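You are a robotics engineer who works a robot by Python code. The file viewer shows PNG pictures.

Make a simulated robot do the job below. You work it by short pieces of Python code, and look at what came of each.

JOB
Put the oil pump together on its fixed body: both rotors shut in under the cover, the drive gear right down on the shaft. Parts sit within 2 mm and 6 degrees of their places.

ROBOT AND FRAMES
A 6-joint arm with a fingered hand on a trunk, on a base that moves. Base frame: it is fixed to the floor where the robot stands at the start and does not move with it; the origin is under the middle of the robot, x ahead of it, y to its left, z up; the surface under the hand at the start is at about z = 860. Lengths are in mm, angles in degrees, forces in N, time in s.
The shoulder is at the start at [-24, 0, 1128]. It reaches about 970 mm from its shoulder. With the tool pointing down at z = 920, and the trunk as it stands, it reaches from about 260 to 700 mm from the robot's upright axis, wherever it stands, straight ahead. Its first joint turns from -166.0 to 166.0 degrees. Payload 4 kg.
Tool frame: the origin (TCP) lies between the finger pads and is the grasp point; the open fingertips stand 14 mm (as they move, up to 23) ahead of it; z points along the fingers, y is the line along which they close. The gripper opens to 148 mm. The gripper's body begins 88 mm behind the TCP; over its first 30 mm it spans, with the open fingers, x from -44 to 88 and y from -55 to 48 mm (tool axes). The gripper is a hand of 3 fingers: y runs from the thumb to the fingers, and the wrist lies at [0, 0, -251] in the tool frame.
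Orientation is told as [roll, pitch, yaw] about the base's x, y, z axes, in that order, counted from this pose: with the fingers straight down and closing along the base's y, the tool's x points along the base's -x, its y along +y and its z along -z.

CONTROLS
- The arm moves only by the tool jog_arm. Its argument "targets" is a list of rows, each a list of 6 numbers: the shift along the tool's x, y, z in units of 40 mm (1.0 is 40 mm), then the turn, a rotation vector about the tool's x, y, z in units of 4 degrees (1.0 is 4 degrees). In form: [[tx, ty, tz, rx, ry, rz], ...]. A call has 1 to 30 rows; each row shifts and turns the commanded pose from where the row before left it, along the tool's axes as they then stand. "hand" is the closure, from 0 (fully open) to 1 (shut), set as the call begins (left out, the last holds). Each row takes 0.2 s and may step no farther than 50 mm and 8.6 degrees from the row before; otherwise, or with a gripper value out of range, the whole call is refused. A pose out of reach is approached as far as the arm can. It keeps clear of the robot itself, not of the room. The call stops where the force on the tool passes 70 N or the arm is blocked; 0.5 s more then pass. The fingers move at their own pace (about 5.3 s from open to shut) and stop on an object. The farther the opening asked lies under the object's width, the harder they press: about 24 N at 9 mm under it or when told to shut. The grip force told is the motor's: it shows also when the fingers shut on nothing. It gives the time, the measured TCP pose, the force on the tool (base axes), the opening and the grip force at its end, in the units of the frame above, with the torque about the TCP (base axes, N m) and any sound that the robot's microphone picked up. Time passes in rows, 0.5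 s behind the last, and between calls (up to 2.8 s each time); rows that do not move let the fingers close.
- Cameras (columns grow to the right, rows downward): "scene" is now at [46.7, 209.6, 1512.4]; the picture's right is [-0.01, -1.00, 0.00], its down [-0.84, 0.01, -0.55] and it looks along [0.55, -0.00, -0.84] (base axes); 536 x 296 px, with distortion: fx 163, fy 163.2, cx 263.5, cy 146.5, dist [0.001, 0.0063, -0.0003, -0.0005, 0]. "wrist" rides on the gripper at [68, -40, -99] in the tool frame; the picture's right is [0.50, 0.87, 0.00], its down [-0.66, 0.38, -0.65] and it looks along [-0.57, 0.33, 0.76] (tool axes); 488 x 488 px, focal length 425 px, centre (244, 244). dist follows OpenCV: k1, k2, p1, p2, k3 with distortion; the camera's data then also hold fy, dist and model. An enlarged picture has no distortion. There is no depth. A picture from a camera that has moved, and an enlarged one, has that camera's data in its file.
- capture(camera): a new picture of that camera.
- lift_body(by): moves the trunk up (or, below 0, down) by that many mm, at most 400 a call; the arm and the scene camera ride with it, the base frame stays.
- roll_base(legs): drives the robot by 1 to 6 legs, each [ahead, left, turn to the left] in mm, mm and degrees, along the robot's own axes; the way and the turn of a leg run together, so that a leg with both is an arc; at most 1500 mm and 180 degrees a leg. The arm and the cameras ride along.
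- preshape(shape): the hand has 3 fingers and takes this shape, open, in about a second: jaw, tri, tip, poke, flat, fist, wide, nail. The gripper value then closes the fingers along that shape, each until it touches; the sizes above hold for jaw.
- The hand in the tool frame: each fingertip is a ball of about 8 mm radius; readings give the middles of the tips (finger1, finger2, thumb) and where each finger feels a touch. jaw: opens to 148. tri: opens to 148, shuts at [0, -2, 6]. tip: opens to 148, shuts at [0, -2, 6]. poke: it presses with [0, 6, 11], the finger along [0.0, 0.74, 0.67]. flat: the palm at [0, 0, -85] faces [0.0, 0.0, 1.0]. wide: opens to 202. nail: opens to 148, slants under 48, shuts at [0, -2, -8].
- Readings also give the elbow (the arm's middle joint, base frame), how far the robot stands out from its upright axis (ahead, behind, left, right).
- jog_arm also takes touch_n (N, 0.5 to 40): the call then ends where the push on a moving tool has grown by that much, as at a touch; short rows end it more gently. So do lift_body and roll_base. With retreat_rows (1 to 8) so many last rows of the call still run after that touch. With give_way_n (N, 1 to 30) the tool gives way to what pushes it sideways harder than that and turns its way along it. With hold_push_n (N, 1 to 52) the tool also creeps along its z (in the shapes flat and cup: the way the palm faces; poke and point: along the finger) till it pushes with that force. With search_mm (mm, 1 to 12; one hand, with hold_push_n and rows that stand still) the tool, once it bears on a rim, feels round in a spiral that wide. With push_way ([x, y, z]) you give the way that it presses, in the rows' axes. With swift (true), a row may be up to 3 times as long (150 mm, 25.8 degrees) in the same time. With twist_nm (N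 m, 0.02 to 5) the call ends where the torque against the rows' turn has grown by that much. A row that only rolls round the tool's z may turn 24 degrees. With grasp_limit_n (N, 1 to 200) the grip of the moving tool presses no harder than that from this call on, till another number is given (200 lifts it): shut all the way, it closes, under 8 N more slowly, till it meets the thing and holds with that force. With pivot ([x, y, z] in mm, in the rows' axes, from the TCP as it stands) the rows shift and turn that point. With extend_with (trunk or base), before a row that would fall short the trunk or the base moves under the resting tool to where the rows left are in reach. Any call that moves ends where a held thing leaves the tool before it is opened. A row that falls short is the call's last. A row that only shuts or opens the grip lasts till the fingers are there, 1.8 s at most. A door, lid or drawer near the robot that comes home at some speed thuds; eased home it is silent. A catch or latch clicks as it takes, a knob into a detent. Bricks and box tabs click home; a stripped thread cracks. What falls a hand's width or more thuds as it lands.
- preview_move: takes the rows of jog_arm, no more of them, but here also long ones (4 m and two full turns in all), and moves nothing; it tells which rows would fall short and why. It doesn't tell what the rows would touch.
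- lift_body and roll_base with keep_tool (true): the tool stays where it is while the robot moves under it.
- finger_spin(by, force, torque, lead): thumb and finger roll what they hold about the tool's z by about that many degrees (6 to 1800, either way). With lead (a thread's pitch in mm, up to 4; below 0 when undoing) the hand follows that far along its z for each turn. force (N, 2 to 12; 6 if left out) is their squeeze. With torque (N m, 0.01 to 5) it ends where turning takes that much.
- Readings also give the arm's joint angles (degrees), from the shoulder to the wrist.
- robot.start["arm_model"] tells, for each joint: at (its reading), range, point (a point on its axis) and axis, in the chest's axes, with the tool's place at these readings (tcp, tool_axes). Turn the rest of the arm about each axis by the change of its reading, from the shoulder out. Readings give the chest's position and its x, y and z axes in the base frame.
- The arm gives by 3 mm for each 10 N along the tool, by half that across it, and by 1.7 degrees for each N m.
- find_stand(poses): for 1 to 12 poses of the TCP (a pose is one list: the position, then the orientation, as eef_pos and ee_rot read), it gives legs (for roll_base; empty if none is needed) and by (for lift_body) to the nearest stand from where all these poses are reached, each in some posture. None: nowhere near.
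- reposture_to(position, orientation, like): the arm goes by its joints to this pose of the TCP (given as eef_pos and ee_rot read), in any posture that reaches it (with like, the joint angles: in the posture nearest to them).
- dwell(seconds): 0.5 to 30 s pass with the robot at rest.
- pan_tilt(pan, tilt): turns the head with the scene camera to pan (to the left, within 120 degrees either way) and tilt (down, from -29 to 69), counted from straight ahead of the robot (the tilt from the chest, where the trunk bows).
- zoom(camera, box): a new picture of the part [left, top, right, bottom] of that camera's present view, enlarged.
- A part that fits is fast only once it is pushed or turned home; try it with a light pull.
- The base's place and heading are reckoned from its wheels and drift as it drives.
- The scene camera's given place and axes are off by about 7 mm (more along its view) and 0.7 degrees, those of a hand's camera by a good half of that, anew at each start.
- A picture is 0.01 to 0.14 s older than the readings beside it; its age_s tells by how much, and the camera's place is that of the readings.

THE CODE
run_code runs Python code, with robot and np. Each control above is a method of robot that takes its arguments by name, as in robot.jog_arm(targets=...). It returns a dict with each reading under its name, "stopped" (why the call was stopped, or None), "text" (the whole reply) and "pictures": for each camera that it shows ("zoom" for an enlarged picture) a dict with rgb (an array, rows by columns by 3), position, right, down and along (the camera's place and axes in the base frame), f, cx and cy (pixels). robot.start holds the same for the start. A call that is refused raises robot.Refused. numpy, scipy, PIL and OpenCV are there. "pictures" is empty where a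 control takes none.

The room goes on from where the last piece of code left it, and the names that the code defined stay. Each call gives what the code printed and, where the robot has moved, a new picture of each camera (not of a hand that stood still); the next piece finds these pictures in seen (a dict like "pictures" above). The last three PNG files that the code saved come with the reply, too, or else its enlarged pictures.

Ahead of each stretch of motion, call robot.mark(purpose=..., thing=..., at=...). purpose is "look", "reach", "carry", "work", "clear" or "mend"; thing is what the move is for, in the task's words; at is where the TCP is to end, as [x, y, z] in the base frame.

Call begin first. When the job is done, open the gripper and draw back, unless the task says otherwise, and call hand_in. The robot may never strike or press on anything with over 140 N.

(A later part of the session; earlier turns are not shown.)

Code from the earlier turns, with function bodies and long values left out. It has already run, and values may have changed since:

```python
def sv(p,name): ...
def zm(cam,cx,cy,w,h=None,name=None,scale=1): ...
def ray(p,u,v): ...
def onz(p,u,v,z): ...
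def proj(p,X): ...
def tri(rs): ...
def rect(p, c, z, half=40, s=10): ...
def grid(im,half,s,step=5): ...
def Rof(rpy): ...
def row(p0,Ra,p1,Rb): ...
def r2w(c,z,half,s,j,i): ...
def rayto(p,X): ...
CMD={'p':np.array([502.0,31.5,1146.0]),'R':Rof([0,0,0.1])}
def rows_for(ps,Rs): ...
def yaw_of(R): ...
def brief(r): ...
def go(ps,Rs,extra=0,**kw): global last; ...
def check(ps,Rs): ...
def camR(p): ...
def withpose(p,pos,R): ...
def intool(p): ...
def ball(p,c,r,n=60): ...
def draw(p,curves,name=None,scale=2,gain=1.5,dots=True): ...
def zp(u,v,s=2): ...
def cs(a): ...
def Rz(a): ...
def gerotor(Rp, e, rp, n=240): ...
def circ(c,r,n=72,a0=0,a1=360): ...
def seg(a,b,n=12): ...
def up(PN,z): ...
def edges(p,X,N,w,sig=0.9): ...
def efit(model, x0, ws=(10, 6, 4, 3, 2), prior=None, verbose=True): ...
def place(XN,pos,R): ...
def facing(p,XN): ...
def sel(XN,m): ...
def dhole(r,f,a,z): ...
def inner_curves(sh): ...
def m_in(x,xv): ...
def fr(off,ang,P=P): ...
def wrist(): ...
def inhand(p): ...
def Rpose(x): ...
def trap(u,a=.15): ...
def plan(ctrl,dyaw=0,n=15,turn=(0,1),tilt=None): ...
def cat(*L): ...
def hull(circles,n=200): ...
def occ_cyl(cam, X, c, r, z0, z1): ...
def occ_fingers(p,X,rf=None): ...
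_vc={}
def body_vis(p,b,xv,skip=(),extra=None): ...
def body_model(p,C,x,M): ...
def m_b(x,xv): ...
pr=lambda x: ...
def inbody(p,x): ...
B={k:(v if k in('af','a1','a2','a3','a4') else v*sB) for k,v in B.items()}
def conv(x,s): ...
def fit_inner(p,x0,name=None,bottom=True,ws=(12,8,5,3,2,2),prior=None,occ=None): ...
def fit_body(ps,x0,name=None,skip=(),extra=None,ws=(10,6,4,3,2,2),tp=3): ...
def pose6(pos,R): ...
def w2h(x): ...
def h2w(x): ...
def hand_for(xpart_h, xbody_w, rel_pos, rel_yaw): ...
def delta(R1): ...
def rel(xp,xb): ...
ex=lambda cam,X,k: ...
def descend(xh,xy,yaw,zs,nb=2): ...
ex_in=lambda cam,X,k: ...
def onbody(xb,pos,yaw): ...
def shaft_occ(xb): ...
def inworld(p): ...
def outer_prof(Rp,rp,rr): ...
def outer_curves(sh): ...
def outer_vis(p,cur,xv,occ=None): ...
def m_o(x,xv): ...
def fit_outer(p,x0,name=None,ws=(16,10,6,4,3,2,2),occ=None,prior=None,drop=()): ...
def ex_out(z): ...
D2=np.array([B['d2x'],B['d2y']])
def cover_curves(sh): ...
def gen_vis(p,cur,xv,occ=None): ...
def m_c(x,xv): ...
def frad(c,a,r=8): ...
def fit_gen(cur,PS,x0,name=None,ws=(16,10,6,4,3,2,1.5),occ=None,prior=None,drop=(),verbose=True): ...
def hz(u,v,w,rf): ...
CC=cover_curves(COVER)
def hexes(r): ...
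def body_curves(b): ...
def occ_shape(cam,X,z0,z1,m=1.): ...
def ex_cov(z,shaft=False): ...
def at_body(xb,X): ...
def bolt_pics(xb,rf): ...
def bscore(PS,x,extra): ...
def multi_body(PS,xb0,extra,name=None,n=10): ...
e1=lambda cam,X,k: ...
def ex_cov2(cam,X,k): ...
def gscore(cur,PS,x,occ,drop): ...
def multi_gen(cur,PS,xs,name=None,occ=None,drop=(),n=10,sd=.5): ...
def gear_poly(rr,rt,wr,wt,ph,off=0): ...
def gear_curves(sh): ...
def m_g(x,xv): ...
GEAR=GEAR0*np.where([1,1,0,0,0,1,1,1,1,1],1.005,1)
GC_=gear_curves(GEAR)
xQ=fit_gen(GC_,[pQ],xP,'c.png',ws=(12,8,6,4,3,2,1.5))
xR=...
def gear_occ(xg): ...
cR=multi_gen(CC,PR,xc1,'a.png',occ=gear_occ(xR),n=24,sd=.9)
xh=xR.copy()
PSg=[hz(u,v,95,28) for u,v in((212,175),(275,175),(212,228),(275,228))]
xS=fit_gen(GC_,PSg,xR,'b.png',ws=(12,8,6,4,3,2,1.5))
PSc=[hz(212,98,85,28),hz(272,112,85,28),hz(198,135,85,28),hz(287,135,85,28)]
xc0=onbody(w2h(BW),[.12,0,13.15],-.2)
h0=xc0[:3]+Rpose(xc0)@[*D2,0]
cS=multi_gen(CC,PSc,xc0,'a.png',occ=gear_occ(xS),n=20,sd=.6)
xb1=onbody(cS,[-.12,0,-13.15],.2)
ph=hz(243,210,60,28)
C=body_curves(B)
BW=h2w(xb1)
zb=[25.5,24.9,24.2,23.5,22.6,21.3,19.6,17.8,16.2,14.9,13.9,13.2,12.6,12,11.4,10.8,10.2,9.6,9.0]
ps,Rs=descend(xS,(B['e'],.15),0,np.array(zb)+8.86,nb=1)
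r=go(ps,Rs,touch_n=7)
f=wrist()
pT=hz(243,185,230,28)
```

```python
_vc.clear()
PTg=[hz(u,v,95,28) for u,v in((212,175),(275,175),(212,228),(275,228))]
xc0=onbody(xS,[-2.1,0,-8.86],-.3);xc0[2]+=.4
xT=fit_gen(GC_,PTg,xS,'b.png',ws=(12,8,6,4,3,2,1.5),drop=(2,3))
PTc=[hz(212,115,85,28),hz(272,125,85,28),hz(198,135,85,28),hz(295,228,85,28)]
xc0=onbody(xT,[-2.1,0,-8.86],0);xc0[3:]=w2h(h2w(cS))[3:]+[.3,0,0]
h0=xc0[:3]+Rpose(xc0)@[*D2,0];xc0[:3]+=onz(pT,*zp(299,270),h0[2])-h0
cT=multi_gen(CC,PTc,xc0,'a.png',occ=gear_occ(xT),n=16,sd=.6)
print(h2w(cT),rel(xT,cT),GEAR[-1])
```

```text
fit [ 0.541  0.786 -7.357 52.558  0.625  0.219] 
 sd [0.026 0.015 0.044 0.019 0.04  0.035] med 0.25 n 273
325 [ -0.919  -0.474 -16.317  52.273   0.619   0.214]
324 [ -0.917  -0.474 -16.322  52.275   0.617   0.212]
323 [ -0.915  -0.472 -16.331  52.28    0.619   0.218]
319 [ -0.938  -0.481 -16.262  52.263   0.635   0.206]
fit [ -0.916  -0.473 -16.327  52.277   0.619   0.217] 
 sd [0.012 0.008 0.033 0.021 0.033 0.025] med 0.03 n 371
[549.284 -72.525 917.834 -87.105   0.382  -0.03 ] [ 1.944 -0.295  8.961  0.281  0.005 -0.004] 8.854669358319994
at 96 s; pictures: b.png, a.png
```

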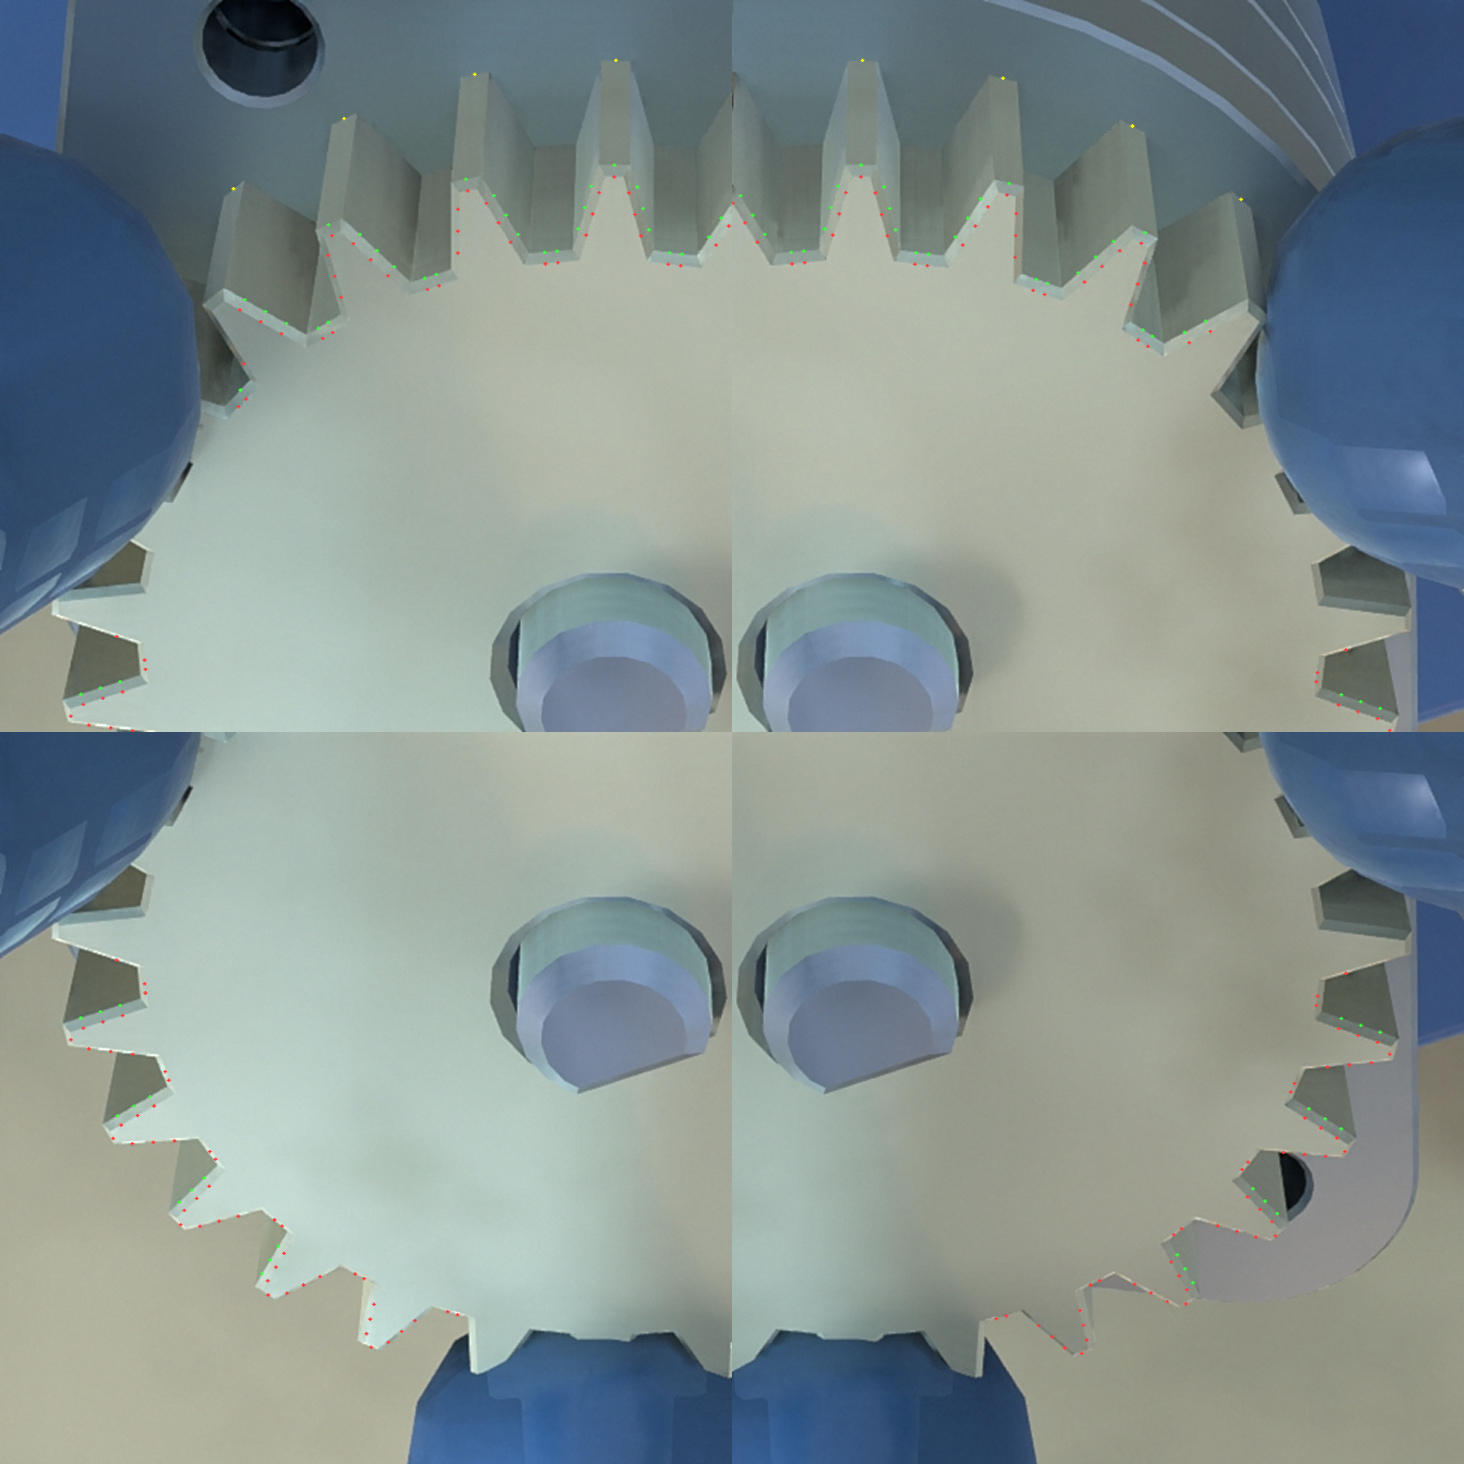

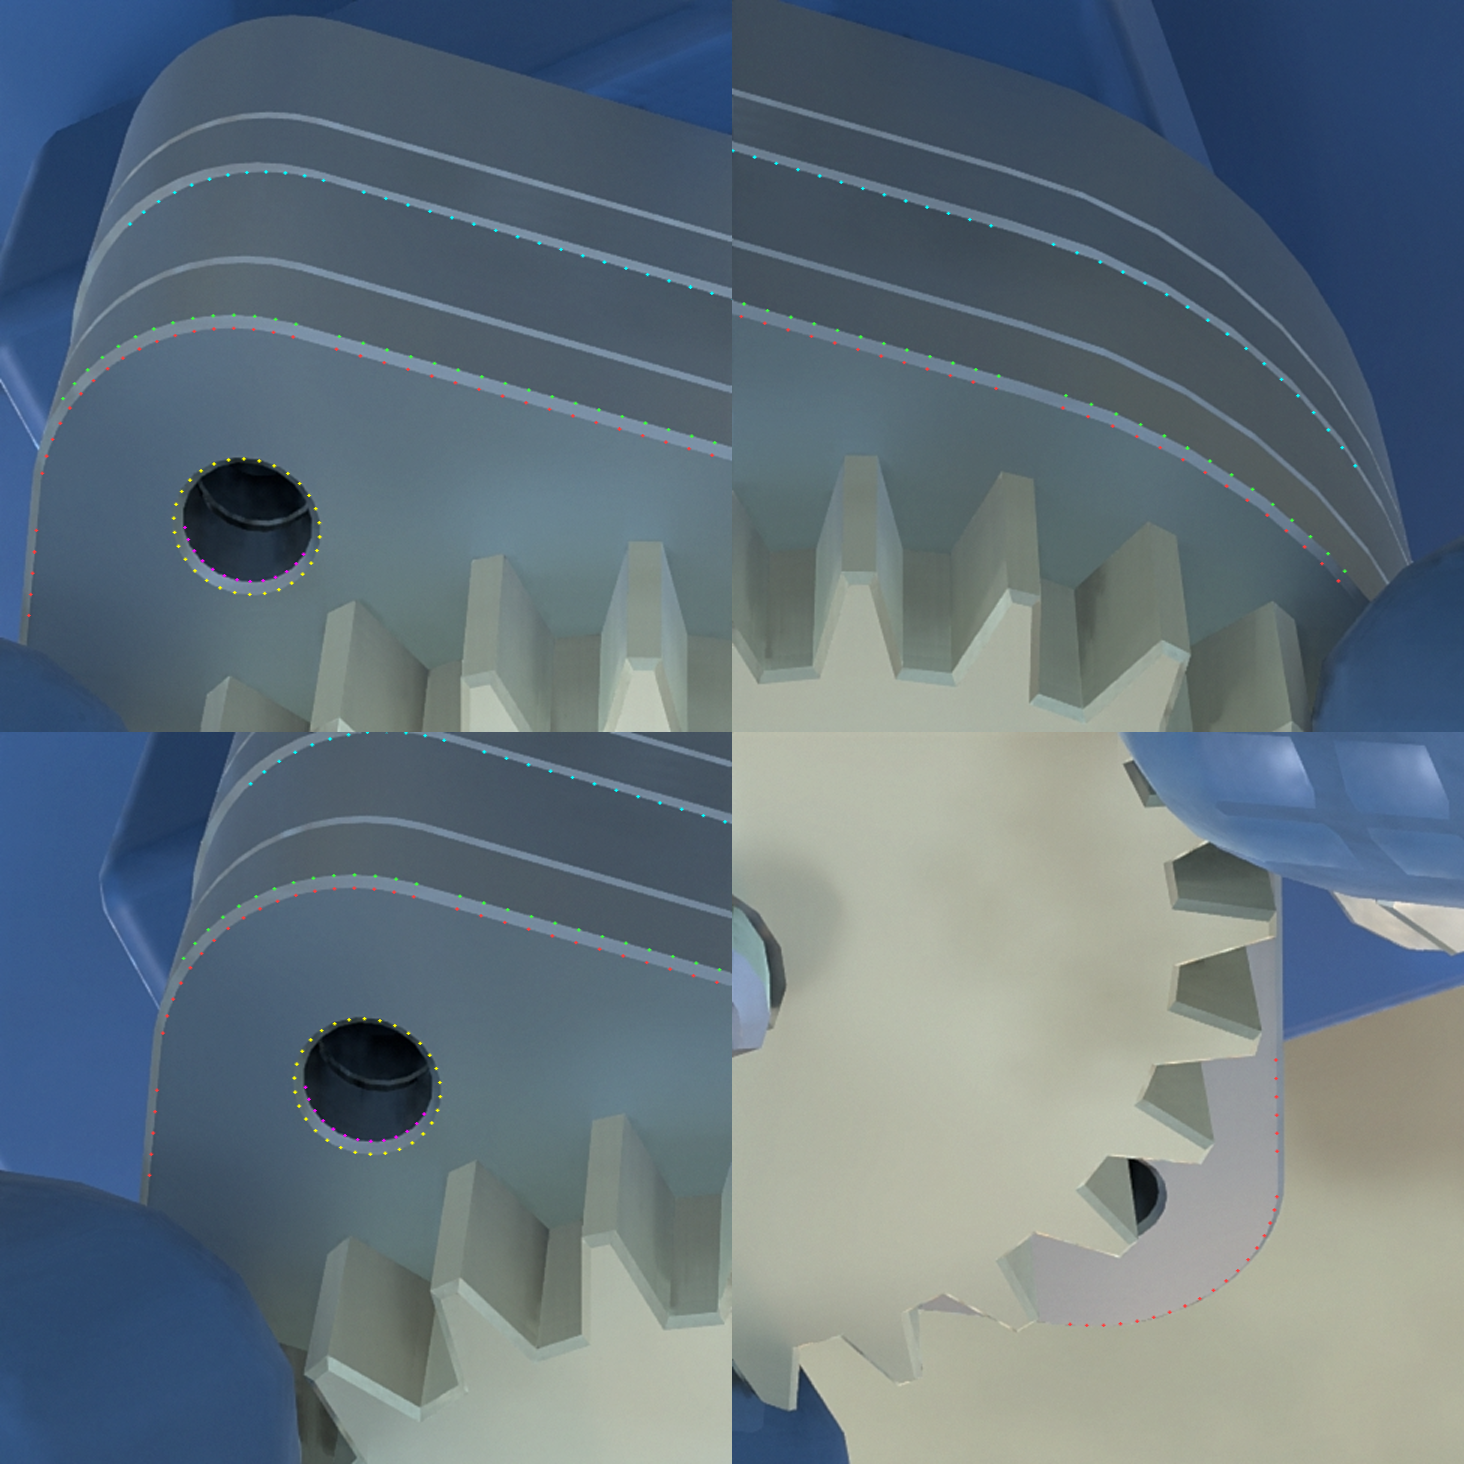

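```python
c=CMD['p'].copy();tgt=c+[-25,0,130]
robot.mark(purpose='clear',thing='drive gear',at=tgt.tolist())
CWf=h2w(cT);GWf=h2w(xT)
ps,Rs=plan([c+[0,0,60],c+[0,0,100],tgt],0,n=12)
ps=[c]*3+ps;Rs=[CMD['R']]*3+Rs
go(ps,Rs,hand=0.3)
u,v=proj(inworld(wrist()),[549.3,-73,915])
pU=hz(u,max(v,62),124,60);draw(pU,[],'a.png',gain=1.15)
zm('scene',358,145,32,20,name='b.png',scale=2)
zm('scene',305,160,200,112,name='c.png',scale=2);
```

```text
time: 100.2
eef_pos: [525.1, -73.3, 1062.8]
ee_rot: [-0.7, -0.1, -139.2]
contact_force: [-0.3, 0.0, 0.9]
torque: [-0.02, -0.04, 0.01]
grip_width: 101.4
finger_force: 0.1
shape: jaw
fingertips: [[52.0, 30.5, 6.9], [-53.2, 30.7, 5.9], [-0.2, -60.2, 6.2]]
joint angles: [28.6, 16.2, 0.0, 97.9, 4.1, 60.1, 18.7]
elbow: [252.6, 83.3, 1456.7]
joints allow a turn about the tool's z of: [150.0, -190.0]
trunk travel left (down, up): [-277.0, 40.0]
robot x, y, heading: [110.0, 152.1, 0.1]
stands out: [498.0, 277.0, 335.0, 304.0]
chest position: [54.7, 151.1, 1130.7]
chest axes: [[0.9915, 0.0001, -0.1301], [-0.0001, 1.0, 0.0], [0.1301, 0.0, 0.9915]]
head pan, tilt: [-0.3, 56.9]
CMD [ 524.05   -73.683 1064.15 ] -139.3796294166754
at 100 s; pictures: scene, wrist, a.png, b.png, c.png
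```

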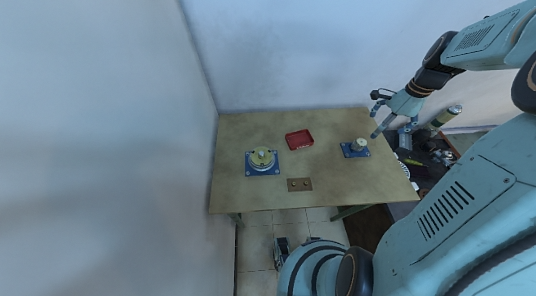

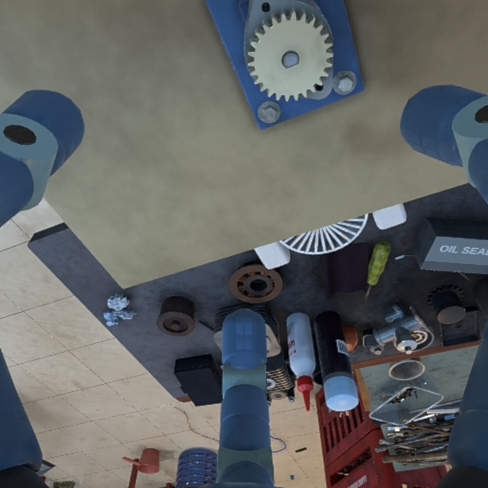

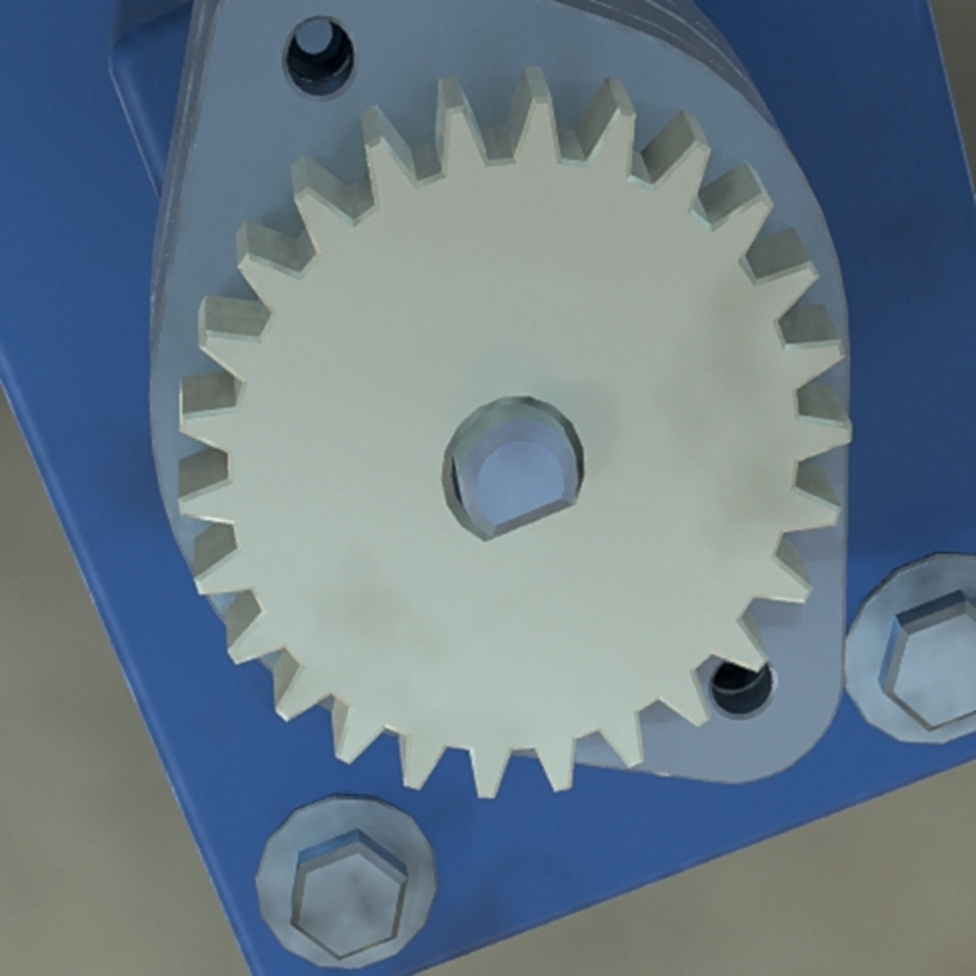

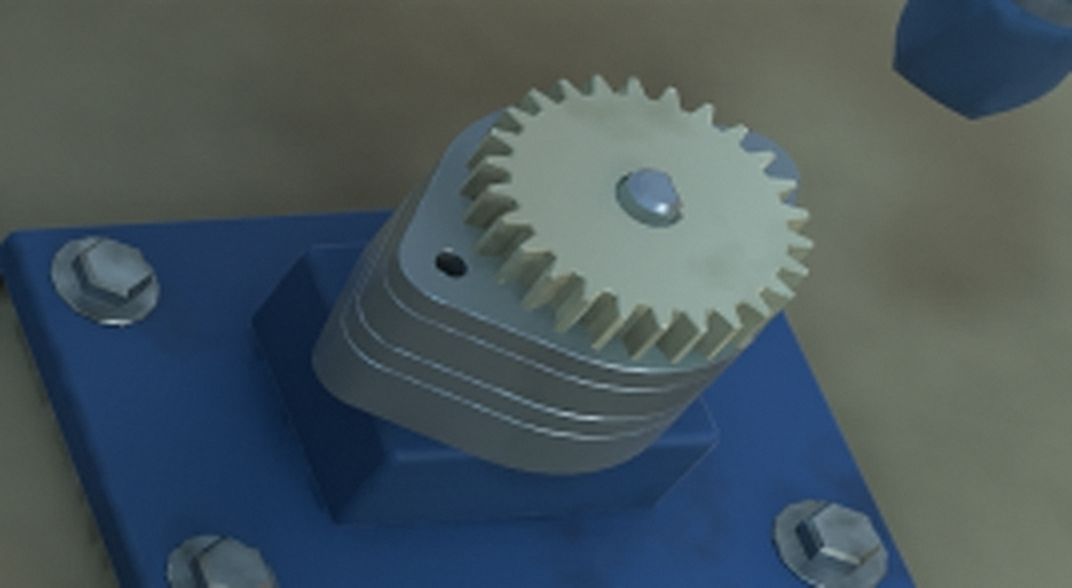

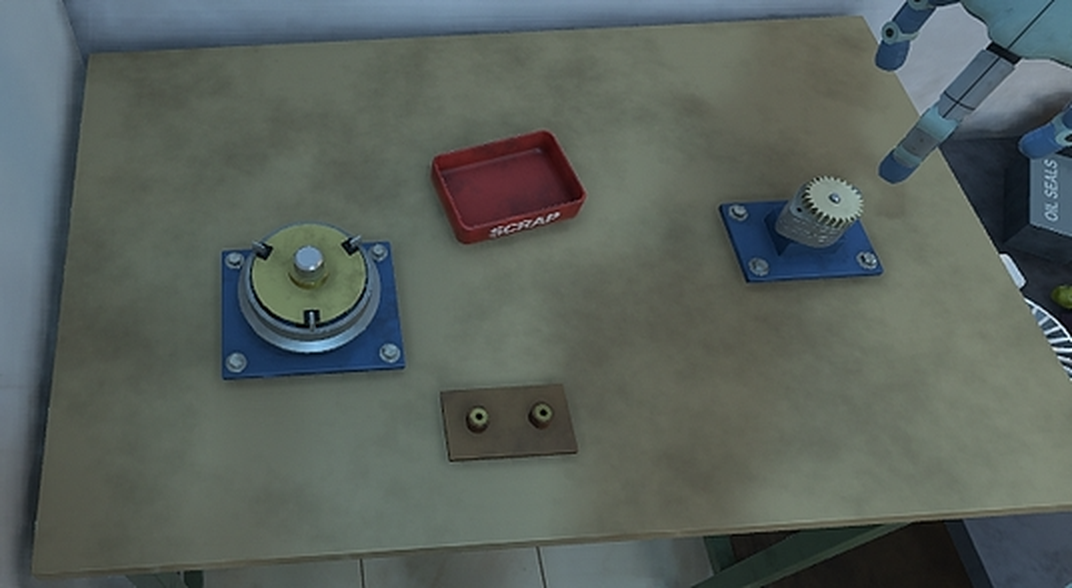

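Request:
hand_in()

```text
Handed in.
```

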